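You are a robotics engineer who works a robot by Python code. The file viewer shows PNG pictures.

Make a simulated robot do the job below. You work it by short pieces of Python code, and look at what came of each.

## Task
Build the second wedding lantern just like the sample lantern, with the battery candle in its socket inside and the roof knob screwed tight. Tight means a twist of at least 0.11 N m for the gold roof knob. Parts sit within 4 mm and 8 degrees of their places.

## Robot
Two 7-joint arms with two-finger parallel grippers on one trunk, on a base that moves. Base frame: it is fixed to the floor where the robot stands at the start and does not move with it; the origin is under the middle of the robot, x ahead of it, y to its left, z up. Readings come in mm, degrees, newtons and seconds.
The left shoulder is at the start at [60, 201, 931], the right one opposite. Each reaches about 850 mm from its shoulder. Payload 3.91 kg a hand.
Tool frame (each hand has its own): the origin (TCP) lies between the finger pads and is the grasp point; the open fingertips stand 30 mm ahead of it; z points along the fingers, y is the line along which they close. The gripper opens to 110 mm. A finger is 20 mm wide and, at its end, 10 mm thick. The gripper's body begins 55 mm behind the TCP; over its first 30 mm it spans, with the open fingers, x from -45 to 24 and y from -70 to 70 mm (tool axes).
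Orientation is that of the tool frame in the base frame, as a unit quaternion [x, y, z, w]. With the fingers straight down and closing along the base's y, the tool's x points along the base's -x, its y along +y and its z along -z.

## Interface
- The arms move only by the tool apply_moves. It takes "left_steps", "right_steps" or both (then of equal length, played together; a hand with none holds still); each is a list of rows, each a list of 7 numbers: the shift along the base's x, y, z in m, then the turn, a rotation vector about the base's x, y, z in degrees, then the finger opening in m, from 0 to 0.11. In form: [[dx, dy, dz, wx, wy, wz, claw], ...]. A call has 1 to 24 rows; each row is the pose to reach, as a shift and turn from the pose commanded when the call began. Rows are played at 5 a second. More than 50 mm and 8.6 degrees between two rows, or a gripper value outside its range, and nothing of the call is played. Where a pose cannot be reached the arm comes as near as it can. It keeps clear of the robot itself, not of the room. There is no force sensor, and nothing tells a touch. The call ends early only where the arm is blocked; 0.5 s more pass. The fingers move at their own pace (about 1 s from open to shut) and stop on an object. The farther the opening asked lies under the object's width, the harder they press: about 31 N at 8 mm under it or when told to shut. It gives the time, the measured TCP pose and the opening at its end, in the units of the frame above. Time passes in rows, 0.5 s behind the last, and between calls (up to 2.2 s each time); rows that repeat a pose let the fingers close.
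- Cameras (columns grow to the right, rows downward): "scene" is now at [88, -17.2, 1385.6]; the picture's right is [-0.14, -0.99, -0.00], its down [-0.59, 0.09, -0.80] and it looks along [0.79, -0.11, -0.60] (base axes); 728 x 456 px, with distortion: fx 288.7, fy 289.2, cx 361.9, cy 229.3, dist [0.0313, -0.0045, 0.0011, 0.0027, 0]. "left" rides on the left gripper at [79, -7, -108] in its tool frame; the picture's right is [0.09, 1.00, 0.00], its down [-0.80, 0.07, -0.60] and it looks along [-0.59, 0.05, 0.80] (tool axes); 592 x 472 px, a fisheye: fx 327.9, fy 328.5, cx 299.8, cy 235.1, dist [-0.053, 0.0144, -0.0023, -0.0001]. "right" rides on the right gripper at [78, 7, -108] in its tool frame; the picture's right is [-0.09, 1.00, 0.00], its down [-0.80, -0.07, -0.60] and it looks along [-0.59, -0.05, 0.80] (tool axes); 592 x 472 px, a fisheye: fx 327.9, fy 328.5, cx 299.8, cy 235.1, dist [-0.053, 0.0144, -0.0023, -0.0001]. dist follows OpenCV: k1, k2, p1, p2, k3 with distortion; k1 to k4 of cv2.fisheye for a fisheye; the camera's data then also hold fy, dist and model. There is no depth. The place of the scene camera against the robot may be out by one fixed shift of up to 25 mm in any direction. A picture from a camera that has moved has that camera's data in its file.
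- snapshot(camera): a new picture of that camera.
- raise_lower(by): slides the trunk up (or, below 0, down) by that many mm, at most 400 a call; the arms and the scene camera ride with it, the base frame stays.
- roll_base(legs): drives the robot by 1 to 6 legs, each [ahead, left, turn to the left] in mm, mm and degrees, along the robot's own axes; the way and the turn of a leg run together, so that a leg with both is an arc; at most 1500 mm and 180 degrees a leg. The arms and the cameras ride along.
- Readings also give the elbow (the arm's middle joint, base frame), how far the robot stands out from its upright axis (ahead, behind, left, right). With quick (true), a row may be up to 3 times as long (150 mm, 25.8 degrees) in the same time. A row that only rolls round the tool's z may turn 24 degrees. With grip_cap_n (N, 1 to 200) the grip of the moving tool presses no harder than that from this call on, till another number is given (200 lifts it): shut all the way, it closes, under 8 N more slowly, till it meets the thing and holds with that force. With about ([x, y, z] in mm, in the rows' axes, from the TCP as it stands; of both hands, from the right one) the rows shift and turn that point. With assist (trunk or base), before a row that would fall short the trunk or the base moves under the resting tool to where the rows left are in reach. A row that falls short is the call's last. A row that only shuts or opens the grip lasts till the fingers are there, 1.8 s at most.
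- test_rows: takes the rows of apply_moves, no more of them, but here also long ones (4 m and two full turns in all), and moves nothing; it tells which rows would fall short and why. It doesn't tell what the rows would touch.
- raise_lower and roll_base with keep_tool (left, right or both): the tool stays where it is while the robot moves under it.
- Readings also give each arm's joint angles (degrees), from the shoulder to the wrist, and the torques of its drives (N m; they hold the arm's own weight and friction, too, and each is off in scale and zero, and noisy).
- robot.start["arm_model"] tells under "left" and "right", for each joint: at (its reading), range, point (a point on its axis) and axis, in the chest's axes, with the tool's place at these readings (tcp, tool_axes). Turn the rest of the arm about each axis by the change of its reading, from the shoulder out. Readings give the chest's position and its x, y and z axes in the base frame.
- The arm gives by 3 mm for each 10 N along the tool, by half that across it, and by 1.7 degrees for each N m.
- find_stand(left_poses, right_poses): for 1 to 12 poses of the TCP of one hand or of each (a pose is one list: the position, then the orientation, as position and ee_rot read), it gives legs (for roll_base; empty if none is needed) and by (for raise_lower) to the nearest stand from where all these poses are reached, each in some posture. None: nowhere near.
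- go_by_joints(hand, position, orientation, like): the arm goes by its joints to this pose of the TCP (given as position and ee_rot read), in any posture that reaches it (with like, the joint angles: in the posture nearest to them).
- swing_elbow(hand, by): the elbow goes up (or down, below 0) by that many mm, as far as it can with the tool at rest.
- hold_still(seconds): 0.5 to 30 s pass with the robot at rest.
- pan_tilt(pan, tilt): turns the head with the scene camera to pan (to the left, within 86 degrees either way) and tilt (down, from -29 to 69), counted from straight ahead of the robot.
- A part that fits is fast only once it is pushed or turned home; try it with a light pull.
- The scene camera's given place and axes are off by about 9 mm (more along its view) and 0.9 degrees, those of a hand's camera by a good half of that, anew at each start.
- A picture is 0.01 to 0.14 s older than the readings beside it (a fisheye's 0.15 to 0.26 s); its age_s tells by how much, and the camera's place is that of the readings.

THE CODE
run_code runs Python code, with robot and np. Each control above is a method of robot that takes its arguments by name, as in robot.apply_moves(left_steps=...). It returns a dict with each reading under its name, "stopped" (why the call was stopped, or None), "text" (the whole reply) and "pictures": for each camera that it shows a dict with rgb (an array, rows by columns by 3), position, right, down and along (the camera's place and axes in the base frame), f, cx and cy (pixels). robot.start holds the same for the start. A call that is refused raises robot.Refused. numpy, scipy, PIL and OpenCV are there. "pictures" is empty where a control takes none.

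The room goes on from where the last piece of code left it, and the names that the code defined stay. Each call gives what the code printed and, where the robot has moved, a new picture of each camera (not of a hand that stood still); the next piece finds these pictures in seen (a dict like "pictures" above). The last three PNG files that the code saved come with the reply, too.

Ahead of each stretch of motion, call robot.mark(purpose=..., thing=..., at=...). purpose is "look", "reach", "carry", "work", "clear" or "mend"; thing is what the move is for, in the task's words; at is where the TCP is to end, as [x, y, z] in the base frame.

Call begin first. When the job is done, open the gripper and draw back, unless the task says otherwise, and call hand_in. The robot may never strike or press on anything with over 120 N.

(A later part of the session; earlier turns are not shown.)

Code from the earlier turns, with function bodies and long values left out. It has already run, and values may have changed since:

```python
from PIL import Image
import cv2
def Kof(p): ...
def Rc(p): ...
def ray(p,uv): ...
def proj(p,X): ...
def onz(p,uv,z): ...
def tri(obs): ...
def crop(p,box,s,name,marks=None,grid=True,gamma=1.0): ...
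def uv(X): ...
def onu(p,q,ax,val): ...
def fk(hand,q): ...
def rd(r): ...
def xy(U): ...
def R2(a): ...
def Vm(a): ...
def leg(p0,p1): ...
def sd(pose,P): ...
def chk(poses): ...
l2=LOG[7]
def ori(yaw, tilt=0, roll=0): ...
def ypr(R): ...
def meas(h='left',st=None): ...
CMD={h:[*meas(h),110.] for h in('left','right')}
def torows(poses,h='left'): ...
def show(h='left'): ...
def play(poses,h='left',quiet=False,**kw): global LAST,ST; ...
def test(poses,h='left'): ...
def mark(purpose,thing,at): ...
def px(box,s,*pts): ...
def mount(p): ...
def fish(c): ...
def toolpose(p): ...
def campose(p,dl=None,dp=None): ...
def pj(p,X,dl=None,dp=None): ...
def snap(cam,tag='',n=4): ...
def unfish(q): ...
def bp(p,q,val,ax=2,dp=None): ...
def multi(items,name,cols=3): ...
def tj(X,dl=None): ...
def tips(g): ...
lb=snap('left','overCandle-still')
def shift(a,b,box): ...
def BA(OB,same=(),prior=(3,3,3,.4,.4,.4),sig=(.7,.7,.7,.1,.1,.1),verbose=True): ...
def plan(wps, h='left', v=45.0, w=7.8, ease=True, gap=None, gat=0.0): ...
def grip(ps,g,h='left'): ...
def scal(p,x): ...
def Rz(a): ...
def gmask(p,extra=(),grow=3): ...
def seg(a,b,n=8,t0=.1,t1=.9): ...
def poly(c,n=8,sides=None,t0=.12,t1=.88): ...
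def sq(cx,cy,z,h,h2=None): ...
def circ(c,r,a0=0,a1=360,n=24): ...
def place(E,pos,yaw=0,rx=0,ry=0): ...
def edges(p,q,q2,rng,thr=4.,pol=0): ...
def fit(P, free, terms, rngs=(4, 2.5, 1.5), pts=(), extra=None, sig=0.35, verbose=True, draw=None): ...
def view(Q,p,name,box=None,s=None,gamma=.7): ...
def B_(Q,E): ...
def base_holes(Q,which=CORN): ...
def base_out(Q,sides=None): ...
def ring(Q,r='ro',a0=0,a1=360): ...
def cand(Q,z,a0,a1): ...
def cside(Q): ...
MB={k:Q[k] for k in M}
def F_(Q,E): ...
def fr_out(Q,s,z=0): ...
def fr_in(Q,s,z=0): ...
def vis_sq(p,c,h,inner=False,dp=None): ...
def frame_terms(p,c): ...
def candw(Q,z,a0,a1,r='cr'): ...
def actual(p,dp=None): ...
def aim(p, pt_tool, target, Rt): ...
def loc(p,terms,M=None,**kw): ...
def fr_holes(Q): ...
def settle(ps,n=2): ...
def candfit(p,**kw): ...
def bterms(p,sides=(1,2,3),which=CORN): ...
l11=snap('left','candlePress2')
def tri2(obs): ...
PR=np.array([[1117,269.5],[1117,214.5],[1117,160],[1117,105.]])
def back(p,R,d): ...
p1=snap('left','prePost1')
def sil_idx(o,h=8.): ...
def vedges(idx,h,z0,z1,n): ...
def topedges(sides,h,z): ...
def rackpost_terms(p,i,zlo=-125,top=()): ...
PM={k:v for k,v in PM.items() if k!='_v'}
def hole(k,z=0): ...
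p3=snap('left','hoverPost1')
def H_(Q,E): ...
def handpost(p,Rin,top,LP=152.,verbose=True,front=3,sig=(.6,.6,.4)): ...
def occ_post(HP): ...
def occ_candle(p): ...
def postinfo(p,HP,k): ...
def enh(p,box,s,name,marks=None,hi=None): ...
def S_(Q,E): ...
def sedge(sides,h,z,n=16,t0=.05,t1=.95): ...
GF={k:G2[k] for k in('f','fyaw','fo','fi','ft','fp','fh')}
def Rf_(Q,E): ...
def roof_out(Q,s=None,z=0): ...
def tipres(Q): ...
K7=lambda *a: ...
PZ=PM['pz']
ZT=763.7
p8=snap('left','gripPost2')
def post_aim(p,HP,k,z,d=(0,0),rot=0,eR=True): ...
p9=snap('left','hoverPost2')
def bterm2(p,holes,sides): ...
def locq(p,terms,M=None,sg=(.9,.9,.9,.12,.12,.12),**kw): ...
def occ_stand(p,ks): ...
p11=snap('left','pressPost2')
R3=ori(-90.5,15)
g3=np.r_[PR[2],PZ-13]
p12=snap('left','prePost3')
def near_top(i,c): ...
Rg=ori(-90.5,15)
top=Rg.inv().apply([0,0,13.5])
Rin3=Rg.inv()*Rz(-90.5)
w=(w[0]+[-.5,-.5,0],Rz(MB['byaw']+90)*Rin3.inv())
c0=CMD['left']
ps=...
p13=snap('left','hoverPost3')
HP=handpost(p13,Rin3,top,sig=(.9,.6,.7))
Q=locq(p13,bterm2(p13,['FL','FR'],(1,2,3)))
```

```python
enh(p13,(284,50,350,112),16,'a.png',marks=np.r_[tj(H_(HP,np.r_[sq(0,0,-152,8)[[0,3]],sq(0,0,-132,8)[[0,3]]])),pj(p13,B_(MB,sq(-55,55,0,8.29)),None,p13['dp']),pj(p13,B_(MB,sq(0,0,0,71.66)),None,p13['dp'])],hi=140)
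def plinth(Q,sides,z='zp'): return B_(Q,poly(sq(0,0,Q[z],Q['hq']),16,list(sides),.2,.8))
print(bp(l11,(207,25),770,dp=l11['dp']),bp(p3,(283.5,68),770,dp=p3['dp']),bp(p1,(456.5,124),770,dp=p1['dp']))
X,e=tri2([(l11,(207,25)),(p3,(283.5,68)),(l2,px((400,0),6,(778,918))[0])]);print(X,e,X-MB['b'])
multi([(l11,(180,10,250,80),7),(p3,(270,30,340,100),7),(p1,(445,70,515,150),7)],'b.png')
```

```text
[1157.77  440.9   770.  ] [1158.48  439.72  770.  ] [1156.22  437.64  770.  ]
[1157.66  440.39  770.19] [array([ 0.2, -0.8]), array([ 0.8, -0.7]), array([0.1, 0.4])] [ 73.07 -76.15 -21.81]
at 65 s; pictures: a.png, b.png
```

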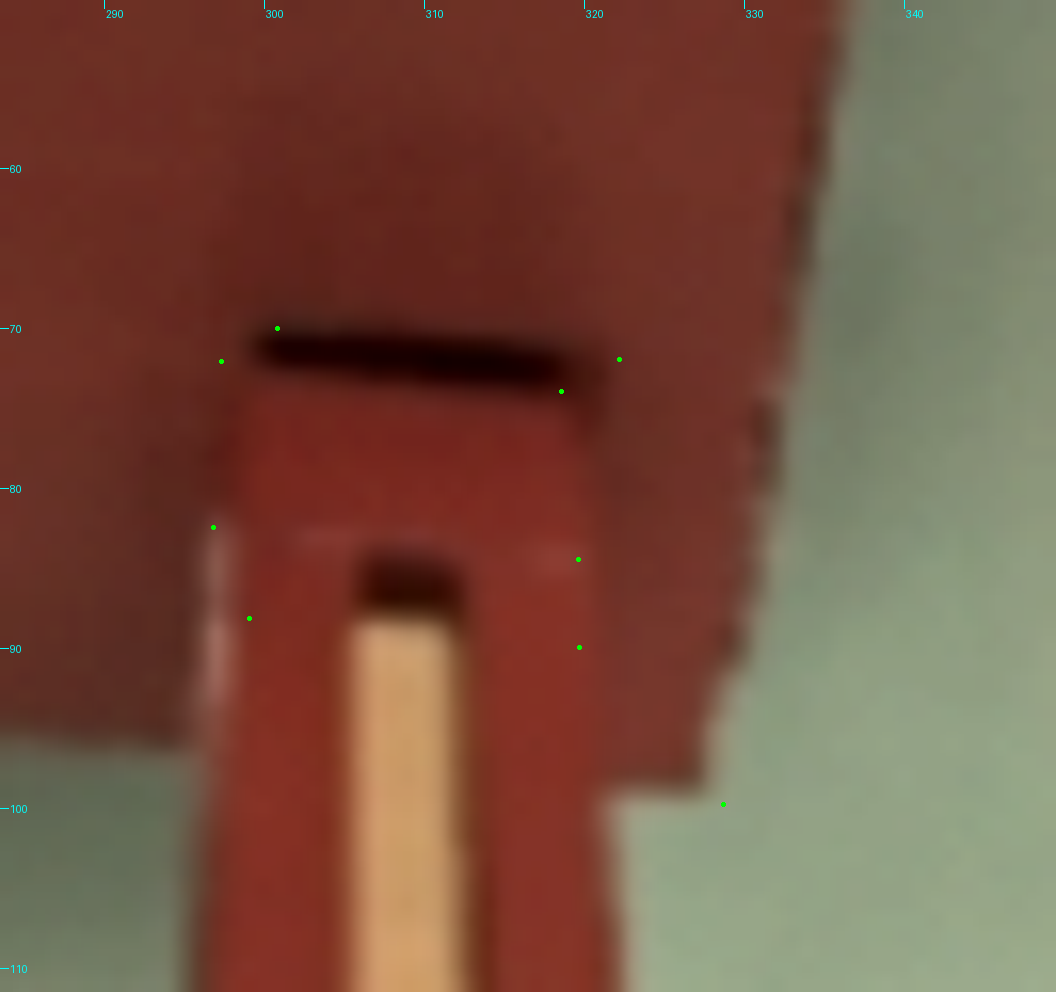

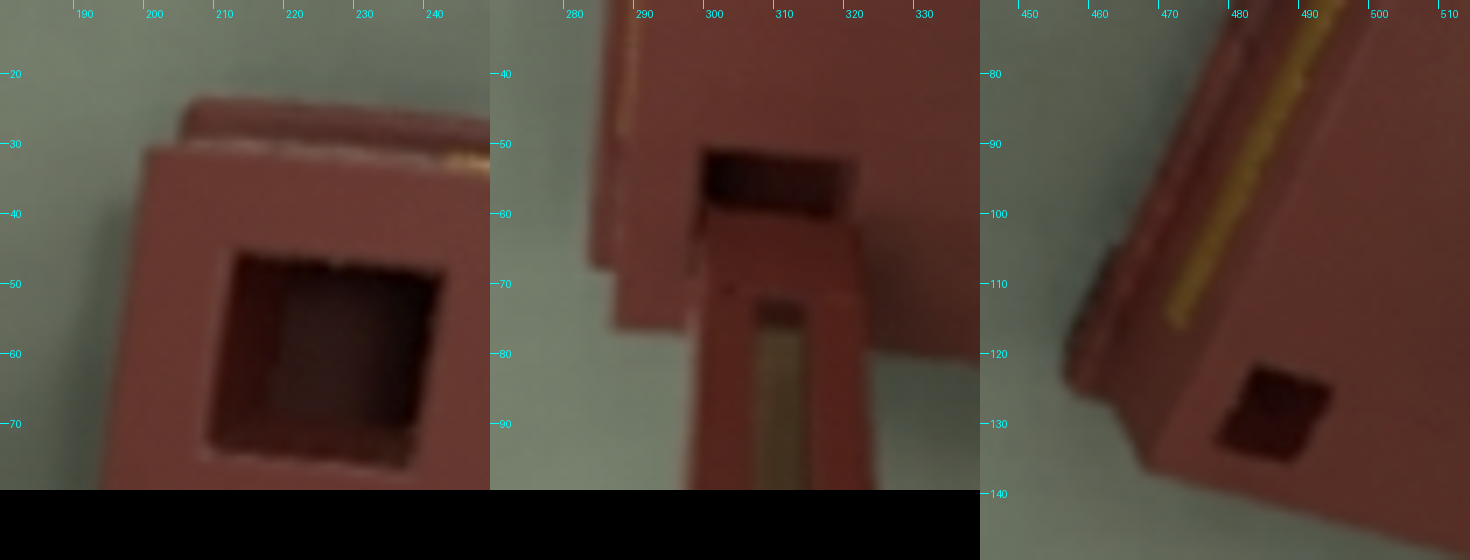

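```python
MB.update(hq=75.,zp=-20.);PM.update(hq=75.,zp=-20.)
def base_sil(p):
    # outline terms of the base as this camera sees it
    o=Rz(-MB['byaw']).apply(campose(p,None,p.get('dp'))[0]-MB['b']);T=[]
    for s,d in enumerate((-o[1],o[0],o[1],-o[0])):
        hid=(MB['hb']-d)/o[2]*20-(75-MB['hb'])   # >0: the plinth is hidden
        if hid>.7: T.append((p,lambda Q,s=s:B_(Q,poly(sq(0,0,0,Q['hb']),30,[s],.03,.97)),'w'))
    return T
def handpost(p,Rin,top,LP=152.,verbose=True,front=3,sig=(.6,.6,.4)):
    H=dict(Rin=Rin,ht=np.array(top,float),hr=np.zeros(3),pw=7.9,LP=LP,gw=2.3)
    idx=(front,(front+1)%4)
    def bottom(Q): c=sq(0,0,-Q['LP'],Q['pw']-.3);return H_(Q,seg(c[idx[0]],c[idx[1]],6,.25,.75))
    def groove(Q): return H_(Q,np.concatenate([seg((-8,-Q['gw'],-122),(-8,-Q['gw'],-6),20,0,1),seg((-4,Q['gw'],-122),(-4,Q['gw'],-6),20,0,1)],1))
    o=dict(nomask=1)
    T=[(p,lambda Q:H_(Q,vedges(idx,Q['pw'],-118,-50,16)),'t',o),(p,lambda Q:H_(Q,vedges(idx,Q['pw'],-40,-5,6)),'t',dict(o,rng=1.5)),(p,lambda Q:H_(Q,topedges([front],Q['pw'],0)),'t',o),(p,bottom,'t',o),(p,groove,'t',dict(o,rng=1.5))]
    return fit(H,dict(ht=sig,hr=[.6,.6,.5],pw=.05,gw=.3),T,rngs=(4,2,1.5),verbose=verbose)
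HP=handpost(p13,Rin3,top,sig=(.9,.6,.7))
p13['dp']=np.zeros(6)
Q=locq(p13,base_sil(p13),pts=[(p13,lambda Q:B_(Q,np.array([-71.66,71.66,0])),'w',(327.5,99.2),.15),(p13,lambda Q:B_(Q,np.array([-55+8.3,55-8.3,0])),'w',(299.2,70),.3)])
postinfo(p13,HP,'FL')
enh(p13,(284,50,350,112),16,'a.png',marks=np.r_[tj(H_(HP,np.r_[sq(0,0,-152,8)[[0,3]],sq(0,0,-132,8)[[0,3]]])),pj(p13,B_(MB,sq(-55,55,0,8.29)),None,p13['dp']),pj(p13,B_(MB,sq(0,0,0,71.66)),None,p13['dp'])],hi=140)
```

```text
ht [ -2.73  -0.17 -14.06] +- [0.38 0.1  0.53]
   hr [ 0.08 -0.43  0.52] +- [0.05 0.13 0.45]
   pw 8.0 +- 0.04
   gw 2.24 +- 0.04
   n [30, 11, 4, 6, 40] med|r| px 0.272
   dp [ 1.23  0.46 -0.42 -0.03 -0.08 -0.13] n [13, 19] actual [1031.73  569.73  940.58] [88.81 14.87 -0.14] -cmd [ 0.63 -1.2   0.3 ]
post bottom - hole [ 1.55 -2.84 10.88] top - hole [  1.38  -3.63 162.88] post zyx [89.32 -0.3  -0.06]
at 65 s; pictures: a.png
```

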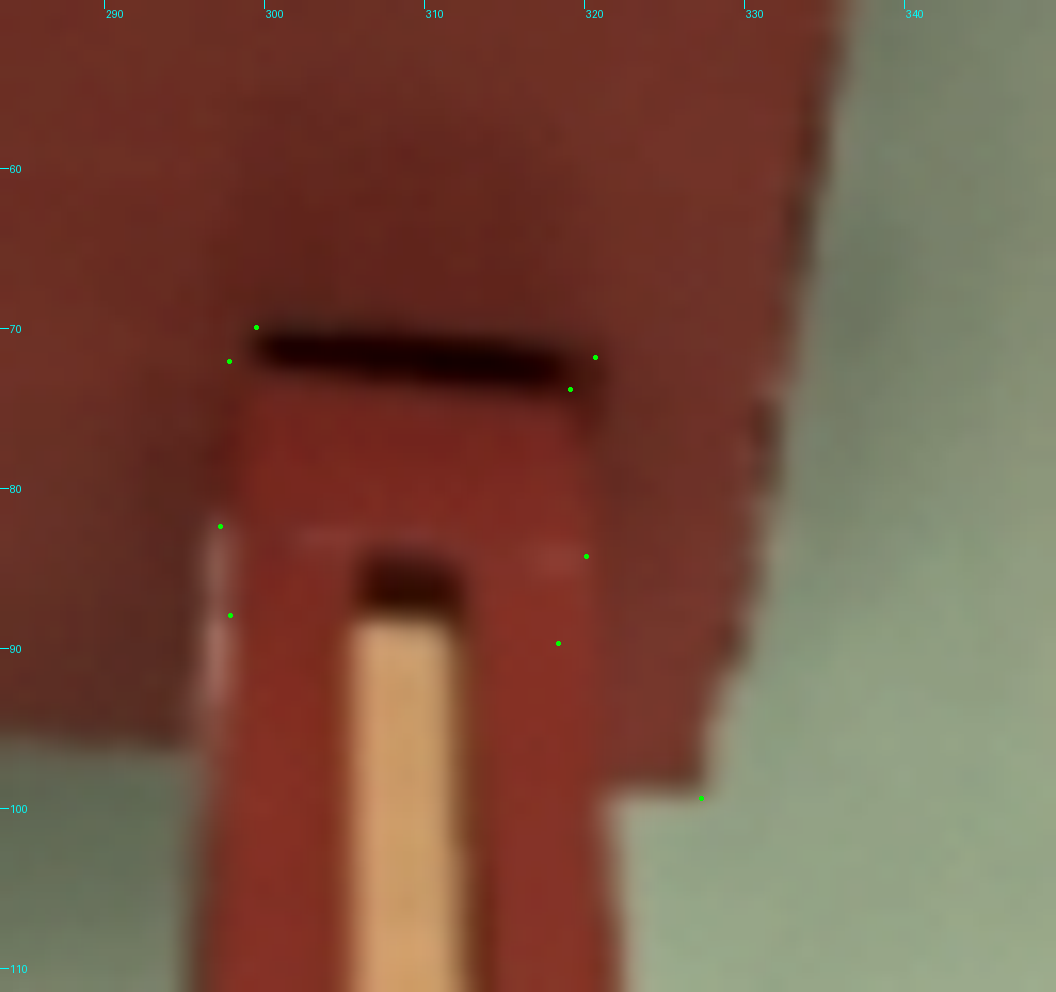

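```python
mark('work','corner post',post_aim(p13,HP,'FL',-21,rot=90)[0])
play(settle([(*post_aim(p13,HP,'FL',z,(0,.6),rot=90),0.) for z in (6,3,0,-2,-4.5)]))
p14=snap('left','startPost3');p14['occ']=[occ_post(HP),occ_candle(p14)]+occ_stand(p14,['BR','BL'])
Q=locq(p14,base_sil(p14)+[(p14,lambda Q:plinth(Q,[3]),'w')]);postinfo(p14,HP,'FL');enh(p14,(284,50,350,122),12,'a.png',hi=140)
```

```text
t=66.7 tcp [1028.39  576.27  931.8 ] ypr [89.02 15.06 -0.13] gap 15.7 | meas-cmd [-1.32  1.18  6.9 ] [ 0.35 -0.19  0.12]
   q [42.1, 46.3, -29.8, 55.7, -2.2, 56.6, 63.5] tq [-2.1, -12.87, -0.28, -2.16, 0.18, -0.11, 0.01] elbow [ 790.76  372.52 1265.  ] chest z 1101.7 stopped None
   dp [ 1.64  0.85 -1.05 -0.01 -0.05 -0.08] n [12, 20, 9] actual [1030.4   573.94  931.21] [88.91 15.03 -0.17] -cmd [ 0.69 -1.15  6.31]
post bottom - hole [0.31 1.77 1.51] top - hole [  0.05   0.54 153.5 ] post zyx [89.43 -0.47 -0.09]
at 67 s; pictures: scene, left, a.png
```

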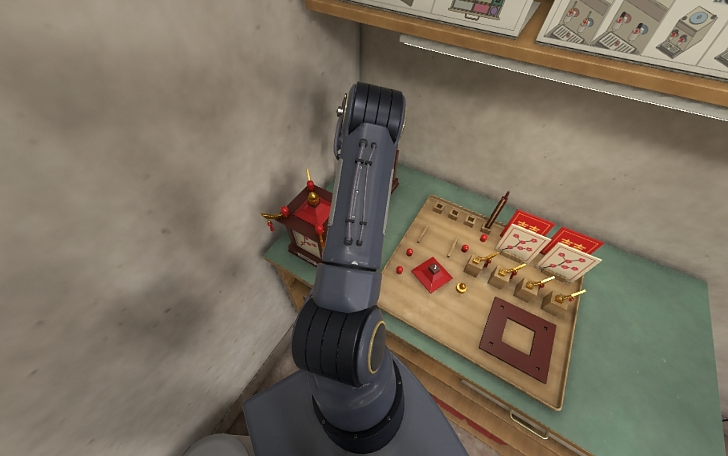

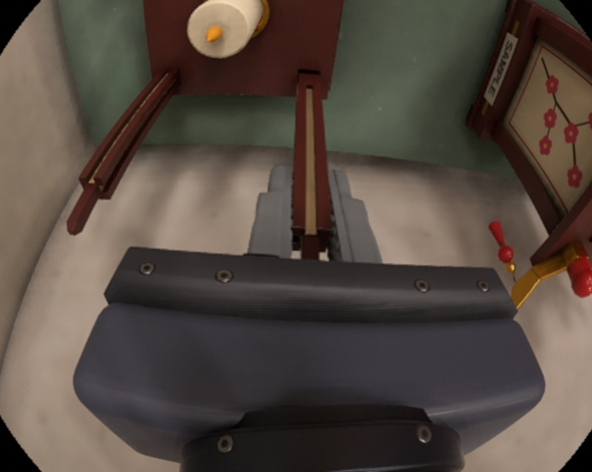

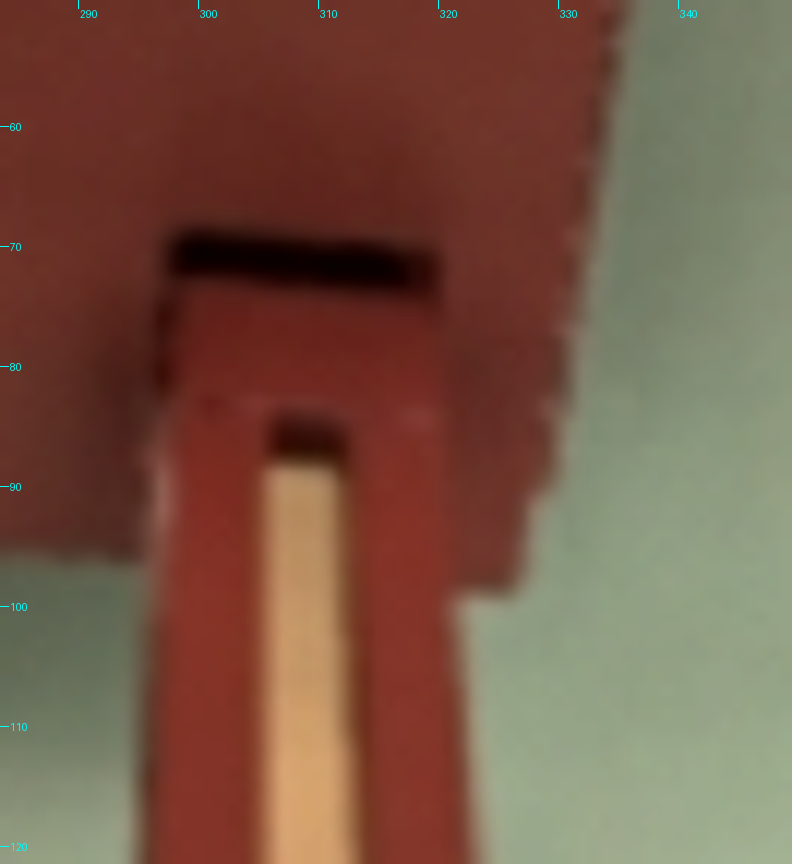

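```python
mark('mend','corner post',post_aim(p13,HP,'FL',-4,rot=90)[0])
d=(-.2,-1.5)
play(settle([(*post_aim(p13,HP,'FL',z,dd,rot=90),0.) for z,dd in ((2.5,(0,.3)),(2.5,d),(0,d),(-3.5,d))]))
p15=snap('left','startPost3b');p15['occ']=[occ_post(HP),occ_candle(p15)]+occ_stand(p15,['BR','BL'])
Q=locq(p15,base_sil(p15)+[(p15,lambda Q:plinth(Q,[3]),'w')]);postinfo(p15,HP,'FL');enh(p15,(284,50,350,122),12,'a.png',hi=140)
```

```text
t=68.1 tcp [1029.01  573.58  928.6 ] ypr [88.99 14.56  0.18] gap 15.7 | meas-cmd [-0.5   0.59  2.7 ] [-0.14  0.12  0.1 ]
   q [42.0, 46.6, -29.7, 55.9, -2.1, 56.5, 63.6] tq [-3.34, -18.04, -1.37, -4.4, -0.22, 0.2, 0.06] elbow [ 791.54  371.12 1261.8 ] chest z 1100.2 stopped None
   dp [ 1.27  0.76 -0.67 -0.01  0.08 -0.11] n [13, 19, 9] actual [1031.11  573.25  926.51] [88.94 14.65  0.07] -cmd [1.6  0.26 0.61]
post bottom - hole [ 0.42  0.16 -3.19] top - hole [  0.82  -0.05 148.81] post zyx [89.45 -0.08  0.15]
at 68 s; pictures: scene, left, a.png
```

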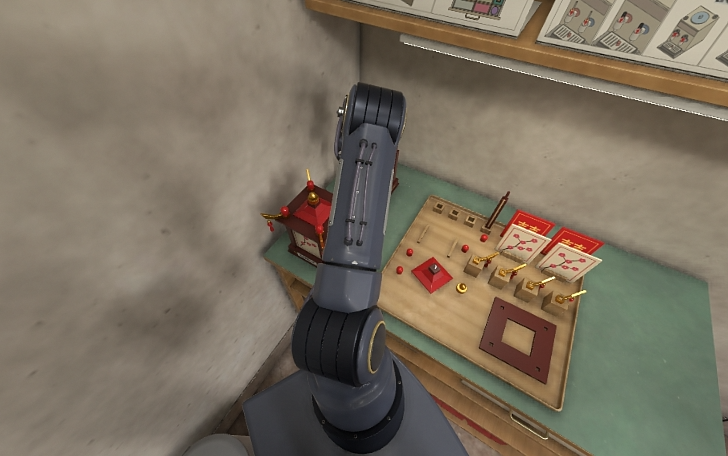

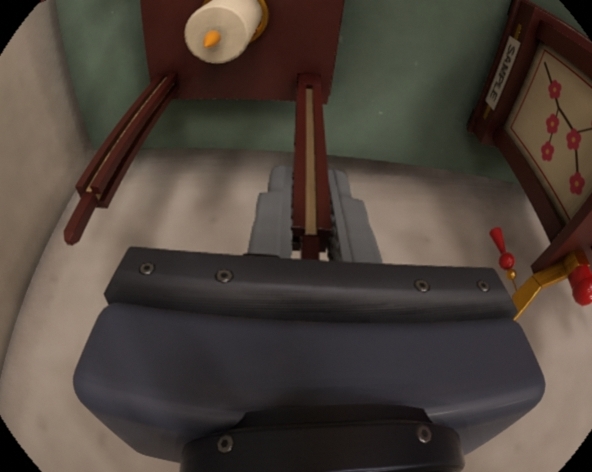

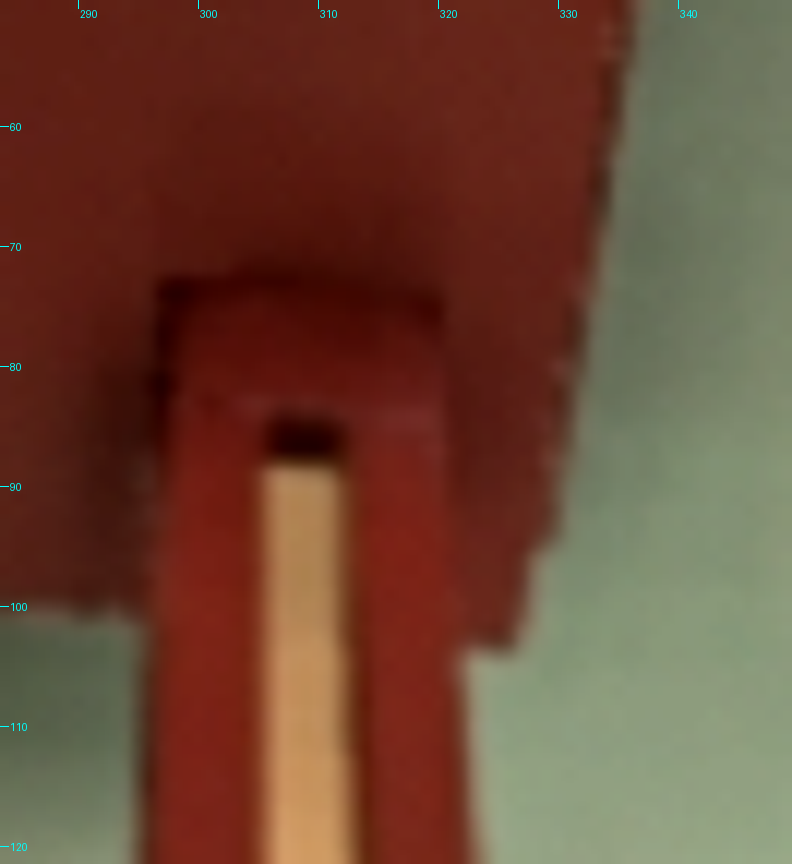

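```python
d=(-.6,-1.5)
mark('work','corner post',post_aim(p13,HP,'FL',-21,rot=90)[0])
play(settle([(*post_aim(p13,HP,'FL',z,d,rot=90),0.) for z in (-8,-13,-18,-22,-26.5)]))
p16=snap('left','pressPost3');p16['occ']=[occ_post(HP),occ_candle(p16)]+occ_stand(p16,['BR','BL'])
Q=locq(p16,base_sil(p16)+[(p16,lambda Q:plinth(Q,[3]),'w')]);postinfo(p16,HP,'FL');enh(p16,(284,60,350,132),10,'a.png',hi=140)
```

```text
t=69.6 tcp [1028.28  572.78  910.5 ] ypr [89.02 14.8  -0.11] gap 15.7 | meas-cmd [-0.83 -0.21  7.6 ] [ 0.1  -0.16  0.12]
   q [42.6, 48.2, -29.5, 56.2, -1.7, 54.3, 63.8] tq [-2.51, -12.37, 0.05, -0.92, 0.11, 0.32, 0.03] elbow [ 796.5   370.94 1255.5 ] chest z 1102.1 stopped None
   dp [ 0.47 -0.33  0.43  0.05  0.04 -0.02] n [14, 20, 10] actual [1030.35  572.53  909.17] [88.88 14.76 -0.19] -cmd [ 1.24 -0.46  6.27]
post bottom - hole [  0.28  -0.3  -20.53] top - hole [ -0.01  -0.8  131.47] post zyx [89.39 -0.19 -0.11]
at 70 s; pictures: scene, left, a.png
```

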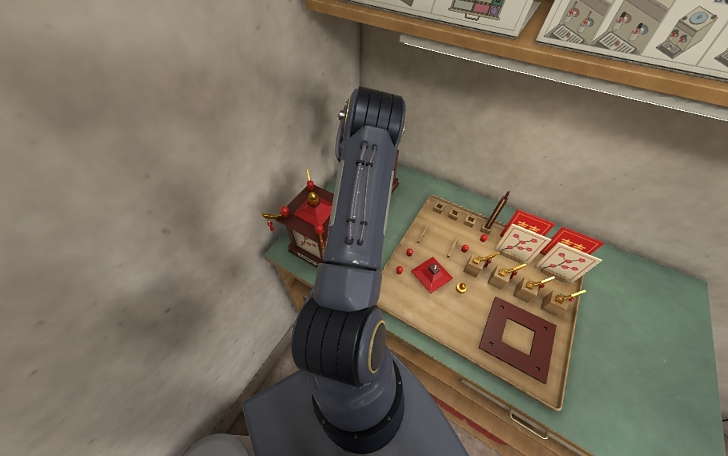

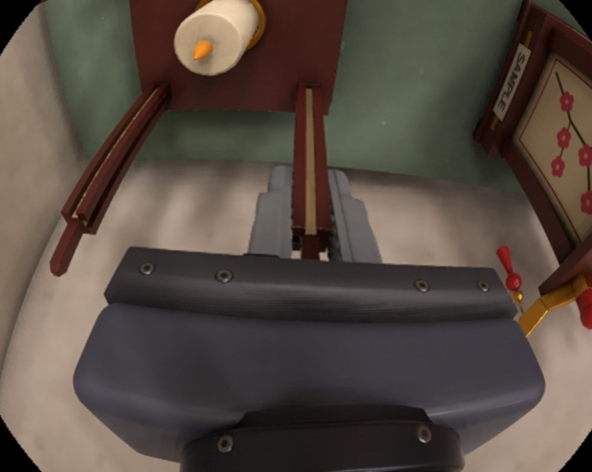

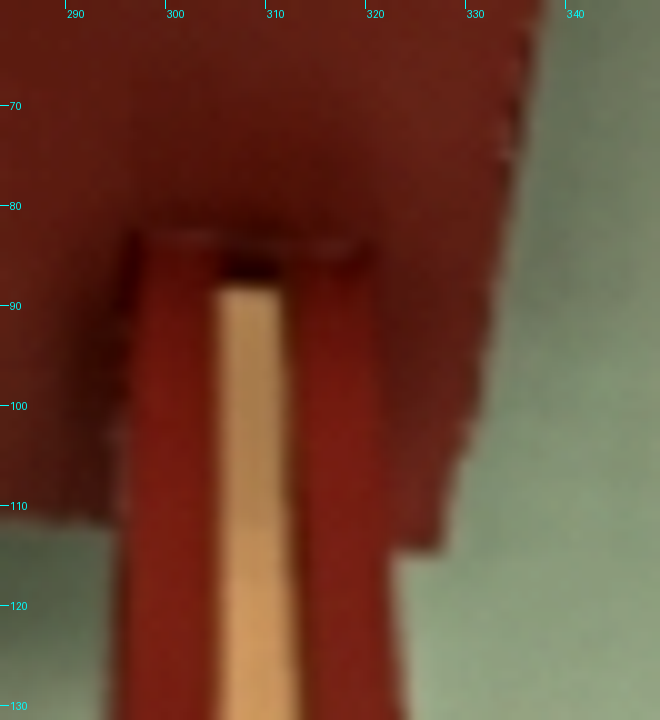

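```python
w=post_aim(p13,HP,'FL',-21.5,d,rot=90)
mark('clear','corner post',back(w[0],w[1],75))
play([(*w,0.),(*w,40.)],quiet=True)
R4=ori(-.7,10);g4=np.r_[PR[3],PZ-13]
ps=plan([(back(w[0],w[1],78),ori(86,15)),((1040,440,995),ori(58,13)),((1075,240,990),ori(20,11)),((1096,125,985),ori(2,10)),(back(g4,R4,60)+[2,-1,-1],R4)]);test(ps)
mark('reach','corner post',g4)
play(settle(ps))
p17=snap('left','prePost4')
crop(p17,(0,0,592,280),2.7,'a.png',gamma=.8)
```

```text
15 rows: every row is in reach
t=74.9 tcp [1104.26  105.03  959.9 ] ypr [-0.29  9.85 -0.34] gap 39.6 | meas-cmd [-1.43  1.7  -0.34] [-0.34  0.15  0.41]
   q [9.0, 53.2, -7.5, 54.4, -18.6, 59.3, 24.2] tq [-5.78, -18.2, 1.25, -5.38, -0.03, -0.22, 0.02] elbow [ 797.86  218.25 1275.8 ] chest z 1101.2 stopped None
at 75 s; pictures: scene, left, a.png
```

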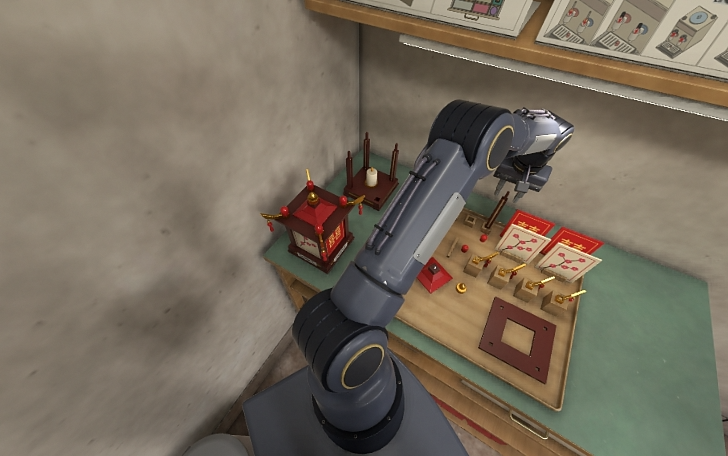

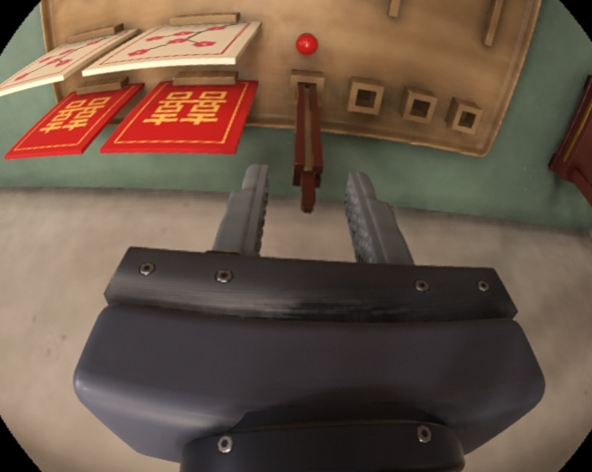

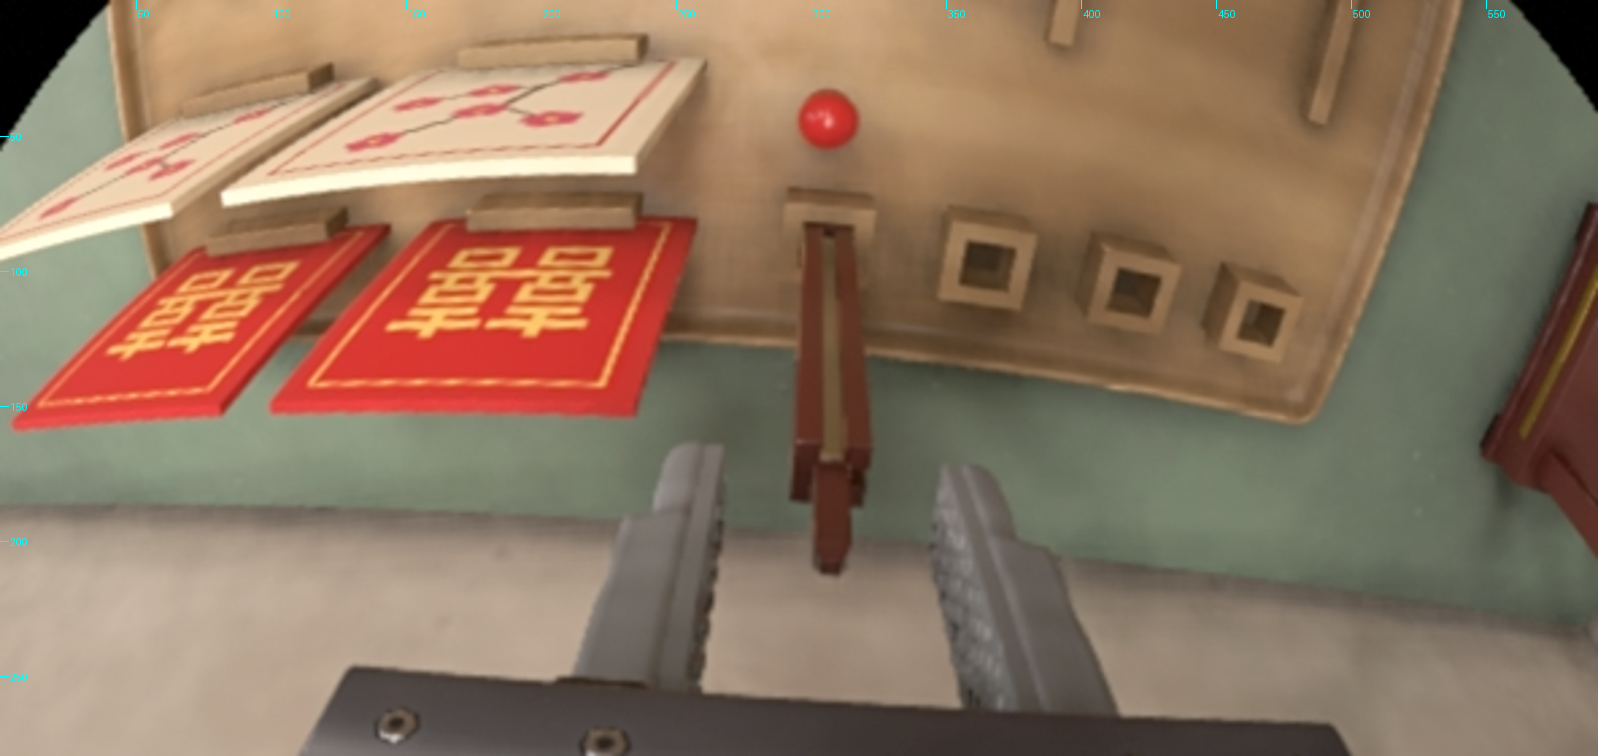

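```python
Q=locq(p17,rackpost_terms(p17,3,top=(1,3)))
w=aim(p17,np.zeros(3),np.r_[PR[3],PZ-13],ori(-.7,10))
play(grip(plan([w],v=20),0),grip_cap_n=35)
Rg=ori(-.7,10);top=Rg.inv().apply([0,0,13.5]);Rin4=Rg.inv()*Rz(-.7)
HP=dict(Rin=Rin4,ht=top,hr=np.zeros(3))
Rt=Rz(MB['byaw']-90)*Rin4.inv();w=(hole('FR',7)-Rt.apply(H_(HP,np.array([0,0,-152.])))+[1,-1.5,0],Rt);print(w[0],ypr(w[1]))
c0=CMD['left']
ps=plan([(c0[0]+[0,0,32],c0[1]),((1088,205,958),ori(-28,10)),((1042,370,962),ori(-72,10)),(w[0]+[1,-10,14],ori(-89,10)),w],v=40);test(ps)
mark('carry','corner post',w[0]-[0,0,27])
play(settle(ps))
p18=snap('left','hoverPost4')
HP=handpost(p18,Rin4,top,sig=(.9,.6,.7))
p18['occ']=[occ_post(HP),occ_candle(p18)]+occ_stand(p18,['BR','FL'])
Q=locq(p18,base_sil(p18)+[(p18,lambda Q:base_holes(Q,['FR']),'w')])
postinfo(p18,HP,'FR')
Q['_v']+=HP['_v'];view(Q,p18,'a.png',box=(250,0,500,260),s=4.5)
enh(p18,(276,60,342,122),14,'b.png',marks=np.r_[tj(H_(HP,np.r_[sq(0,0,-152,8)[[0,3]],sq(0,0,-132,8)[[0,3]]])),pj(p18,B_(MB,sq(-55,-55,0,8.29)),None,p18['dp']),pj(p18,B_(MB,sq(0,0,0,71.66)),None,p18['dp'])],hi=140)
```

```text
dp [-1.18 -0.4   1.19 -0.18  0.12 -0.1 ] n [31, 8, 8] actual [1102.29  103.44  961.14] [-0.39  9.83 -0.38] -cmd [-3.4   0.11  0.89]
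t=76.9 tcp [1117.09  105.06  900.9 ] ypr [-0.82 10.08  0.24] gap 15.2 | meas-cmd [-0.41  0.97 -0.36] [-0.15  0.1   0.19]
   q [11.3, 60.2, -7.8, 51.0, -18.6, 54.9, 23.4] tq [-5.96, -19.12, 1.23, -4.87, -0.06, -0.21, 0.01] elbow [ 819.09  209.98 1241.8 ] chest z 1101.2 stopped None
[1029.75  460.9   937.49] [-90.89  10.     0.  ]
13 rows: every row is in reach
t=80.2 tcp [1028.82  462.25  937.8 ] ypr [-90.5    9.9    0.04] gap 15.1 | meas-cmd [-0.93  1.34  0.31] [ 0.1  -0.04  0.39]
   q [62.1, 42.4, 18.2, 59.0, -16.8, 68.4, -105.4] tq [-2.28, -19.0, 3.04, -4.48, 0.19, 0.08, 0.02] elbow [ 747.9   449.13 1267.8 ] chest z 1101.7 stopped None
   ht [ -1.29  -0.   -13.66] +- [0.37 0.1  0.53]
   hr [-0.06 -0.04  0.05] +- [0.06 0.13 0.45]
   pw 7.95 +- 0.04
   gw 2.16 +- 0.05
   n [32, 10, 4, 6, 36] med|r| px 0.274
   dp [ 0.76 -0.39  0.81  0.01 -0.1  -0.03] n [19, 20, 0] actual [1029.67  463.5   937.47] [-90.61   9.88   0.12] -cmd [-0.08  2.59 -0.02]
post bottom - hole [1.06 2.38 7.16] top - hole [  0.9    2.16 159.16] post zyx [-90.56   0.08   0.06]
at 80 s; pictures: scene, left, a.png, b.png
```

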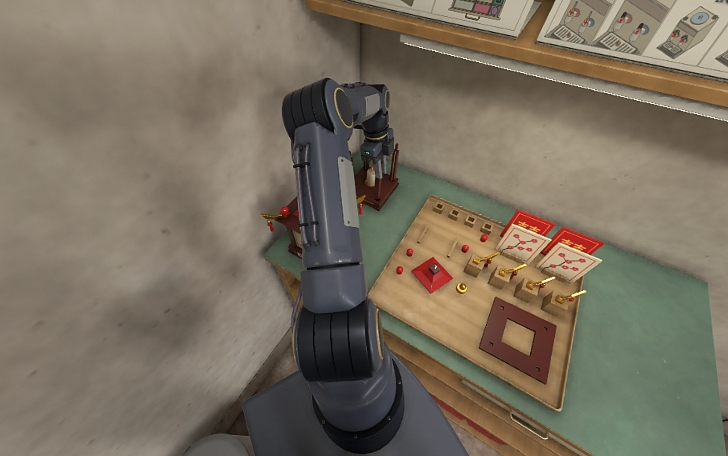

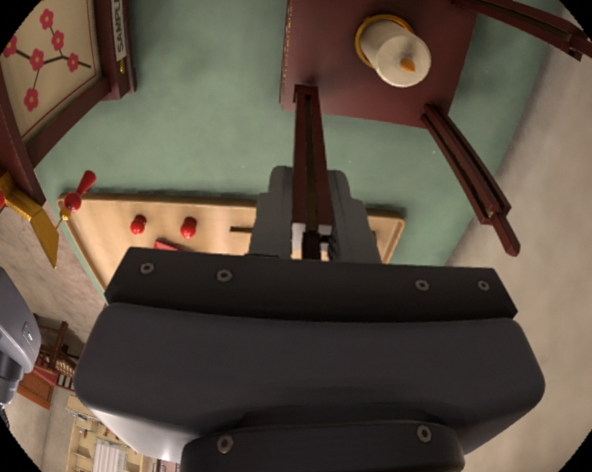

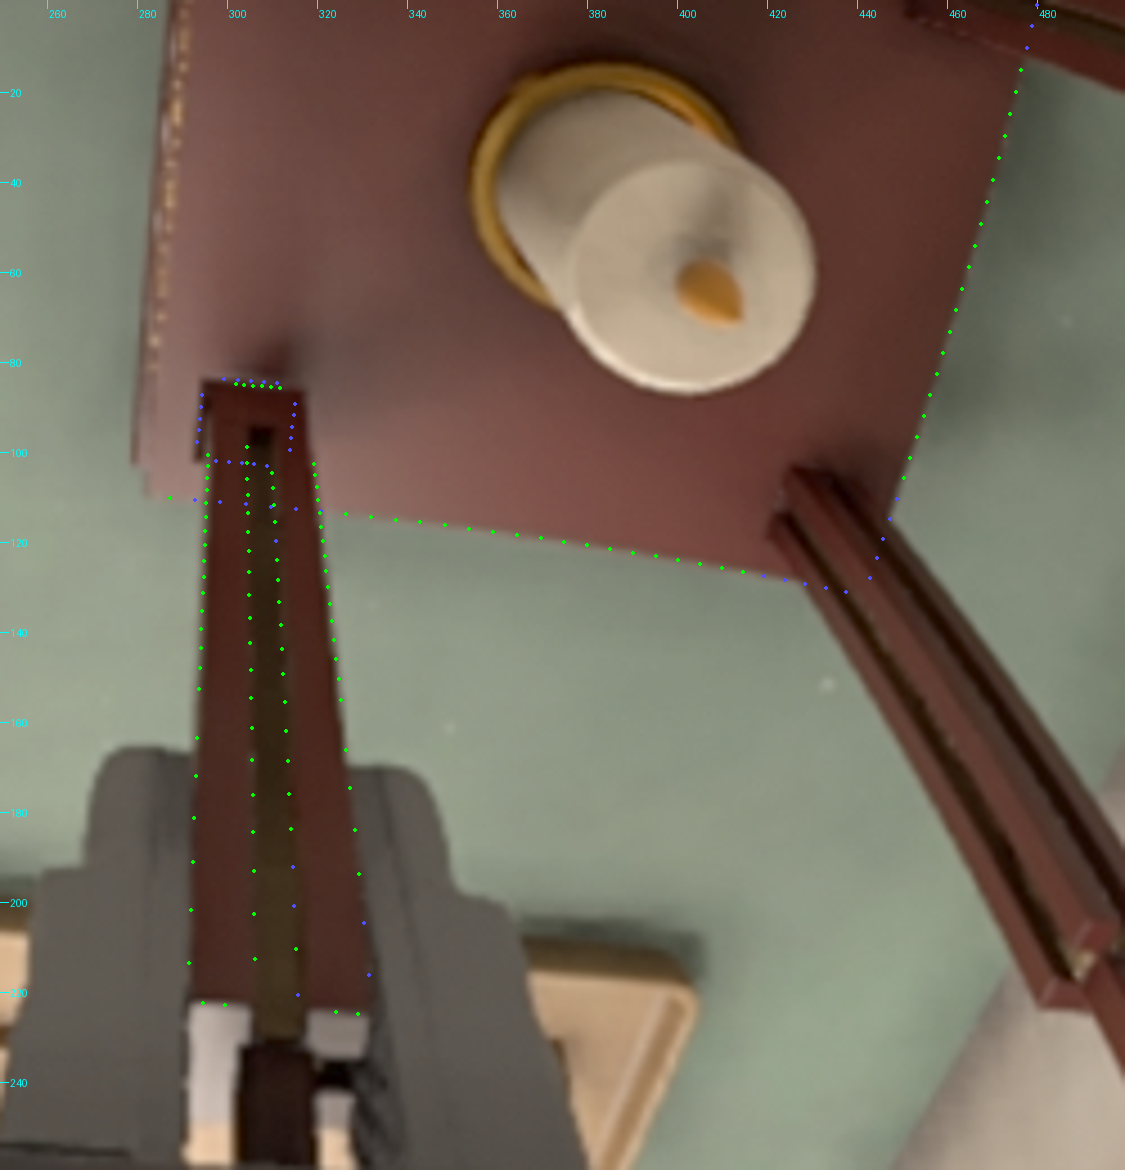

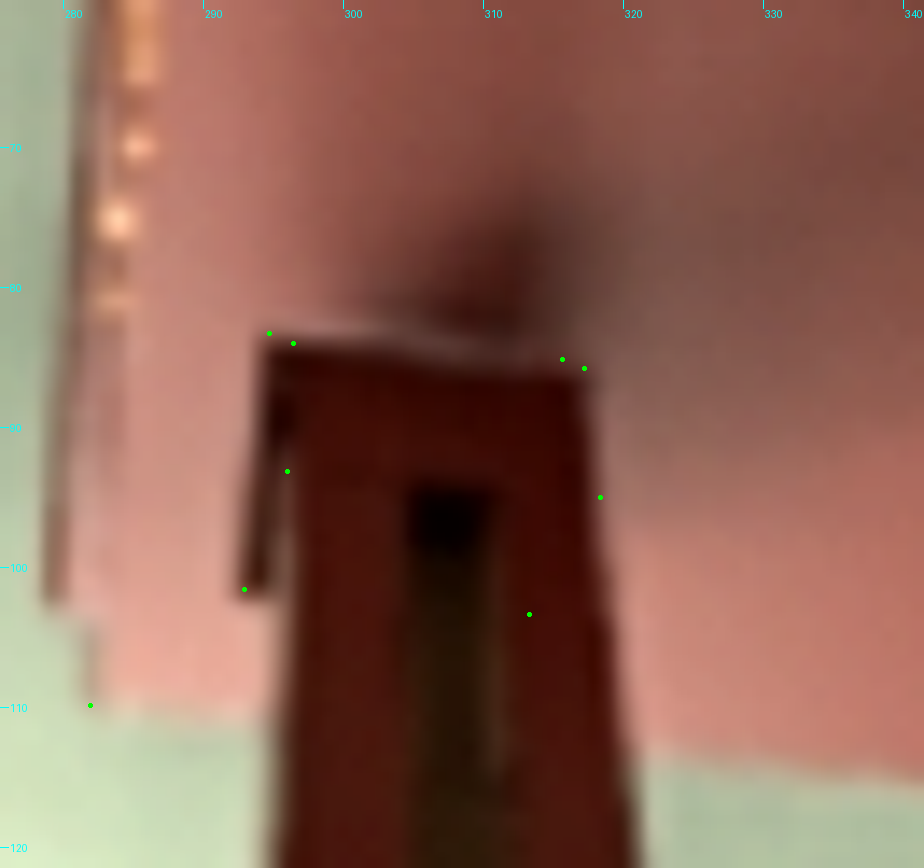

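```python
d=(-.3,0.1)
mark('work','corner post',post_aim(p18,HP,'FR',-21,rot=-90)[0])
play(settle([(*post_aim(p18,HP,'FR',z,d,rot=-90),0.) for z in (4.5,2.5,0,-2,-4)]))
p19=snap('left','startPost4');p19['occ']=[occ_post(HP),occ_candle(p19)]+occ_stand(p19,['BR','FL','BL'])
Q=locq(p19,base_sil(p19)+[(p19,lambda Q:plinth(Q,[3]),'w')]);postinfo(p19,HP,'FR');enh(p19,(276,60,342,122),12,'a.png',hi=140)
```

```text
t=81.7 tcp [1027.04  460.63  926.  ] ypr [-91.01  10.31   0.1 ] gap 15.1 | meas-cmd [-1.48  1.8  -0.34] [-0.23 -0.15  0.22]
   q [62.5, 43.1, 18.3, 60.1, -16.8, 66.8, -105.9] tq [-2.82, -18.8, 2.13, -4.8, -0.21, 0.29, 0.08] elbow [ 747.67  446.36 1264.8 ] chest z 1101.6 stopped None
   dp [ 0.73  0.25  0.67 -0.02 -0.08 -0.03] n [20, 19, 8] actual [1027.81  461.67  926.93] [-91.15  10.25   0.21] -cmd [-0.71  2.85  0.59]
post bottom - hole [-0.58 -0.34 -3.4 ] top - hole [ -0.97   0.43 148.6 ] post zyx [-91.09  -0.29   0.15]
at 82 s; pictures: scene, left, a.png
```

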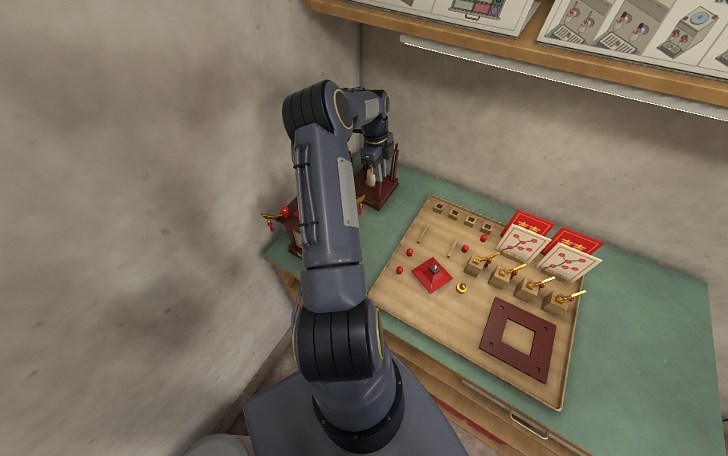

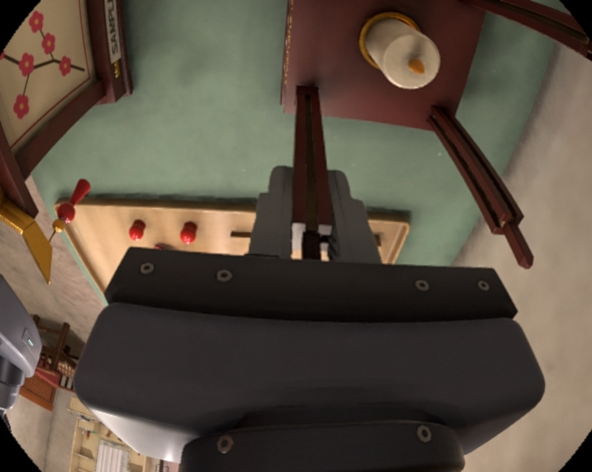

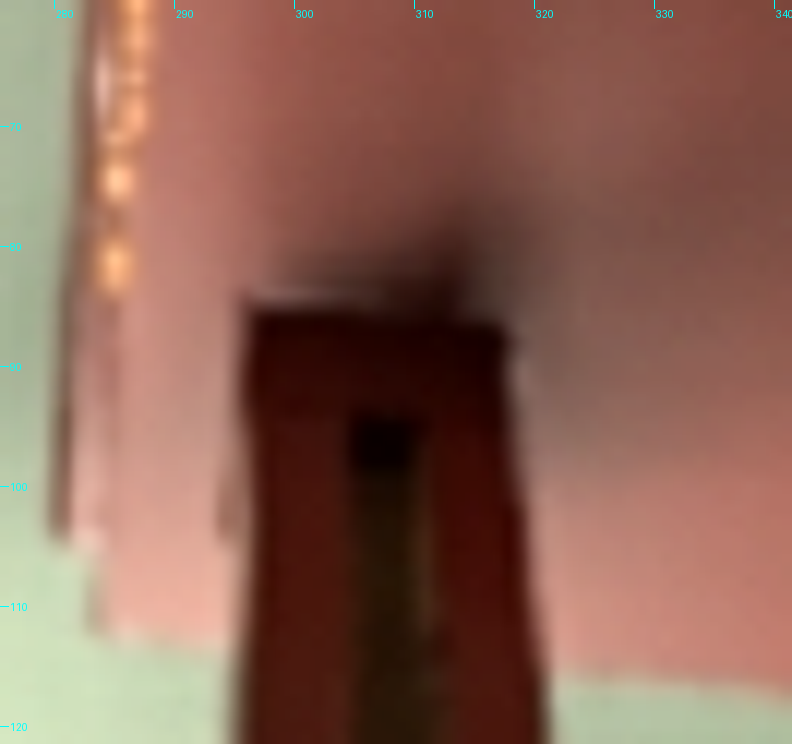

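```python
d=(.2,0.)
play(settle([(*post_aim(p18,HP,'FR',z,d,rot=-90),0.) for z in (-8,-13,-18,-22,-26.5)]))
p20=snap('left','pressPost4');p20['occ']=[occ_post(HP),occ_candle(p20)]+occ_stand(p20,['BR','FL','BL'])
Q=locq(p20,base_sil(p20)+[(p20,lambda Q:plinth(Q,[3]),'w')]);postinfo(p20,HP,'FR');enh(p20,(276,60,342,122),10,'a.png',hi=140)
K17=lambda *a:px((0,0),2.7,*a)
print('white1 top far corners',tri2([(p17,K17((635,172))[0]),(l2,px((190,0),5,(720,1121))[0])]),tri2([(p17,K17((225,205))[0]),(l2,px((190,0),5,(375,1255))[0])]))
print('red1 top corner',tri2([(p17,K17((636,415))[0]),(l2,px((190,0),5,(796,1283))[0]),(lb,px((0,190),4.5,(271,956))[0])]))
print('white1 bottom',bp(p17,K17((704,58)),ZT,dp=p17['dp']),'red bottom',bp(p17,K17((697,218),(388,224)),ZT,dp=p17['dp']))
print('red tops',bp(p17,K17((636,415),(271,413),(222,414),(12,431)),890,dp=p17['dp']),'white2',bp(p17,K17((172,216)),890,dp=p17['dp']))
```

```text
t=83.2 tcp [1027.74  459.63  908.9 ] ypr [-91.01  10.25  -0.  ] gap 15.1 | meas-cmd [-1.29  0.91  5.06] [-0.17 -0.05  0.21]
   q [62.5, 45.1, 17.8, 59.9, -17.2, 65.1, -106.0] tq [-1.77, -15.14, 1.11, -2.85, -0.4, -0.21, 0.06] elbow [ 751.44  449.38 1252.4 ] chest z 1102.0 stopped None
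   dp [ 0.77  0.02  0.07 -0.12 -0.07 -0.  ] n [19, 19, 11] actual [1028.87  460.78  907.46] [-91.07  10.14   0.07] -cmd [-0.16  2.05  3.62]
post bottom - hole [  0.14  -0.97 -22.86] top - hole [  0.12  -0.5  129.14] post zyx [-91.02  -0.18   0.01]
white1 top far corners (array([1055.33,   60.96,  896.69]), [array([ 0.6, -0. ]), array([-0.2,  0.1])]) (array([1054.82,  -39.23,  895.15]), [array([-0.3,  0.4]), array([ 0.1, -0.2])])
red1 top corner (array([1118.48,   58.72,  890.63]), [array([0.1, 1.4]), array([-0. , -0.7]), array([-0.3, -0. ])])
white1 bottom [[1051.37   57.77  763.7 ]] red bottom [[1112.27   57.53  763.7 ]
 [1110.93  -63.15  763.7 ]]
red tops [[1117.83   58.6   890.  ]
 [1116.94  -44.1   890.  ]
 [1116.43  -61.91  890.  ]
 [1115.85 -165.62  890.  ]] white2 [[1056.1  -61.1  890. ]]
at 83 s; pictures: scene, left, a.png
```

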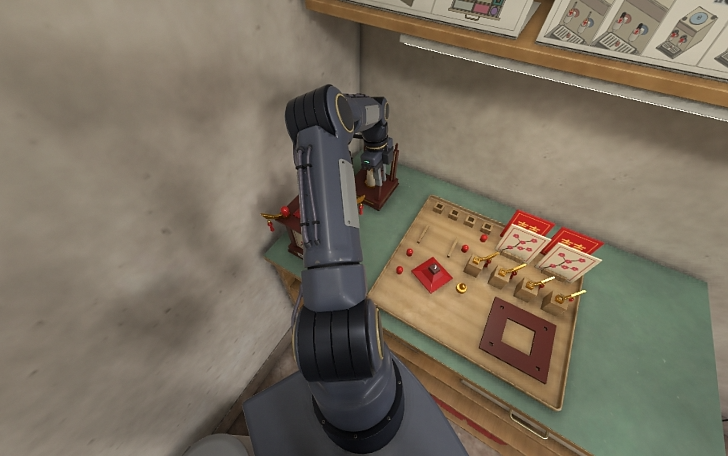

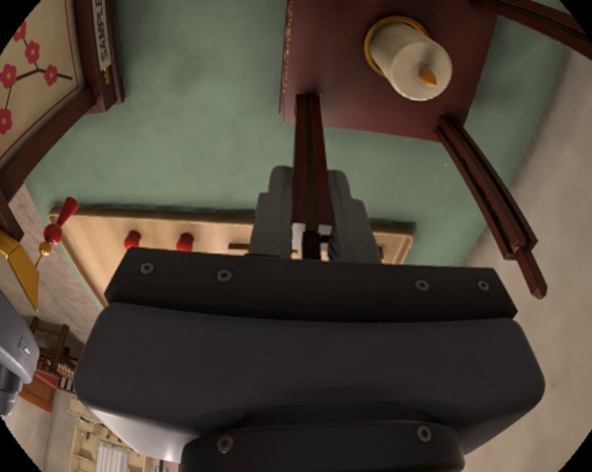

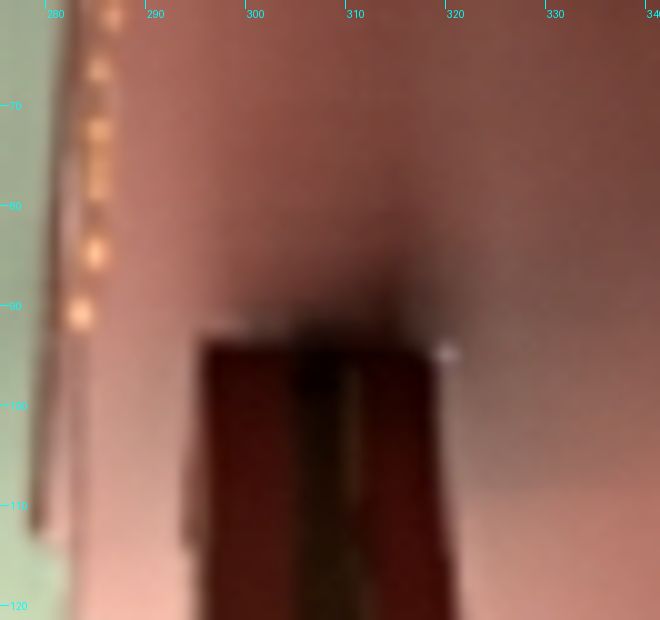

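```python
def rect(p,o,ex,ez,W,H,s=4):
    a,b=np.meshgrid(np.arange(0,W,1/s),np.arange(H,0,-1/s));X=np.array(o,float)+a[...,None]*np.array(ex,float)+b[...,None]*np.array(ez,float)
    q=pj(p,X.reshape(-1,3),None,p.get('dp')).reshape(*a.shape,2).astype(np.float32);return cv2.remap(p['rgb'],q[...,0],q[...,1],cv2.INTER_CUBIC)
ims=[rect(p8,(1055.3,-50,755),(0,1,0),(0,0,1),120,150),rect(p12,(1055.3,-50,755),(0,1,0),(0,0,1),120,150),rect(l2,(1051.7,70,755),(0,-1,0),(0,0,1),120,150)]
Image.fromarray(np.hstack(ims)).save('a.png')
multi([(p8,(215,165,265,265),8),(p12,(215,135,265,235),8)],'b.png',cols=2)
```

```text
at 83 s; pictures: a.png, b.png
```

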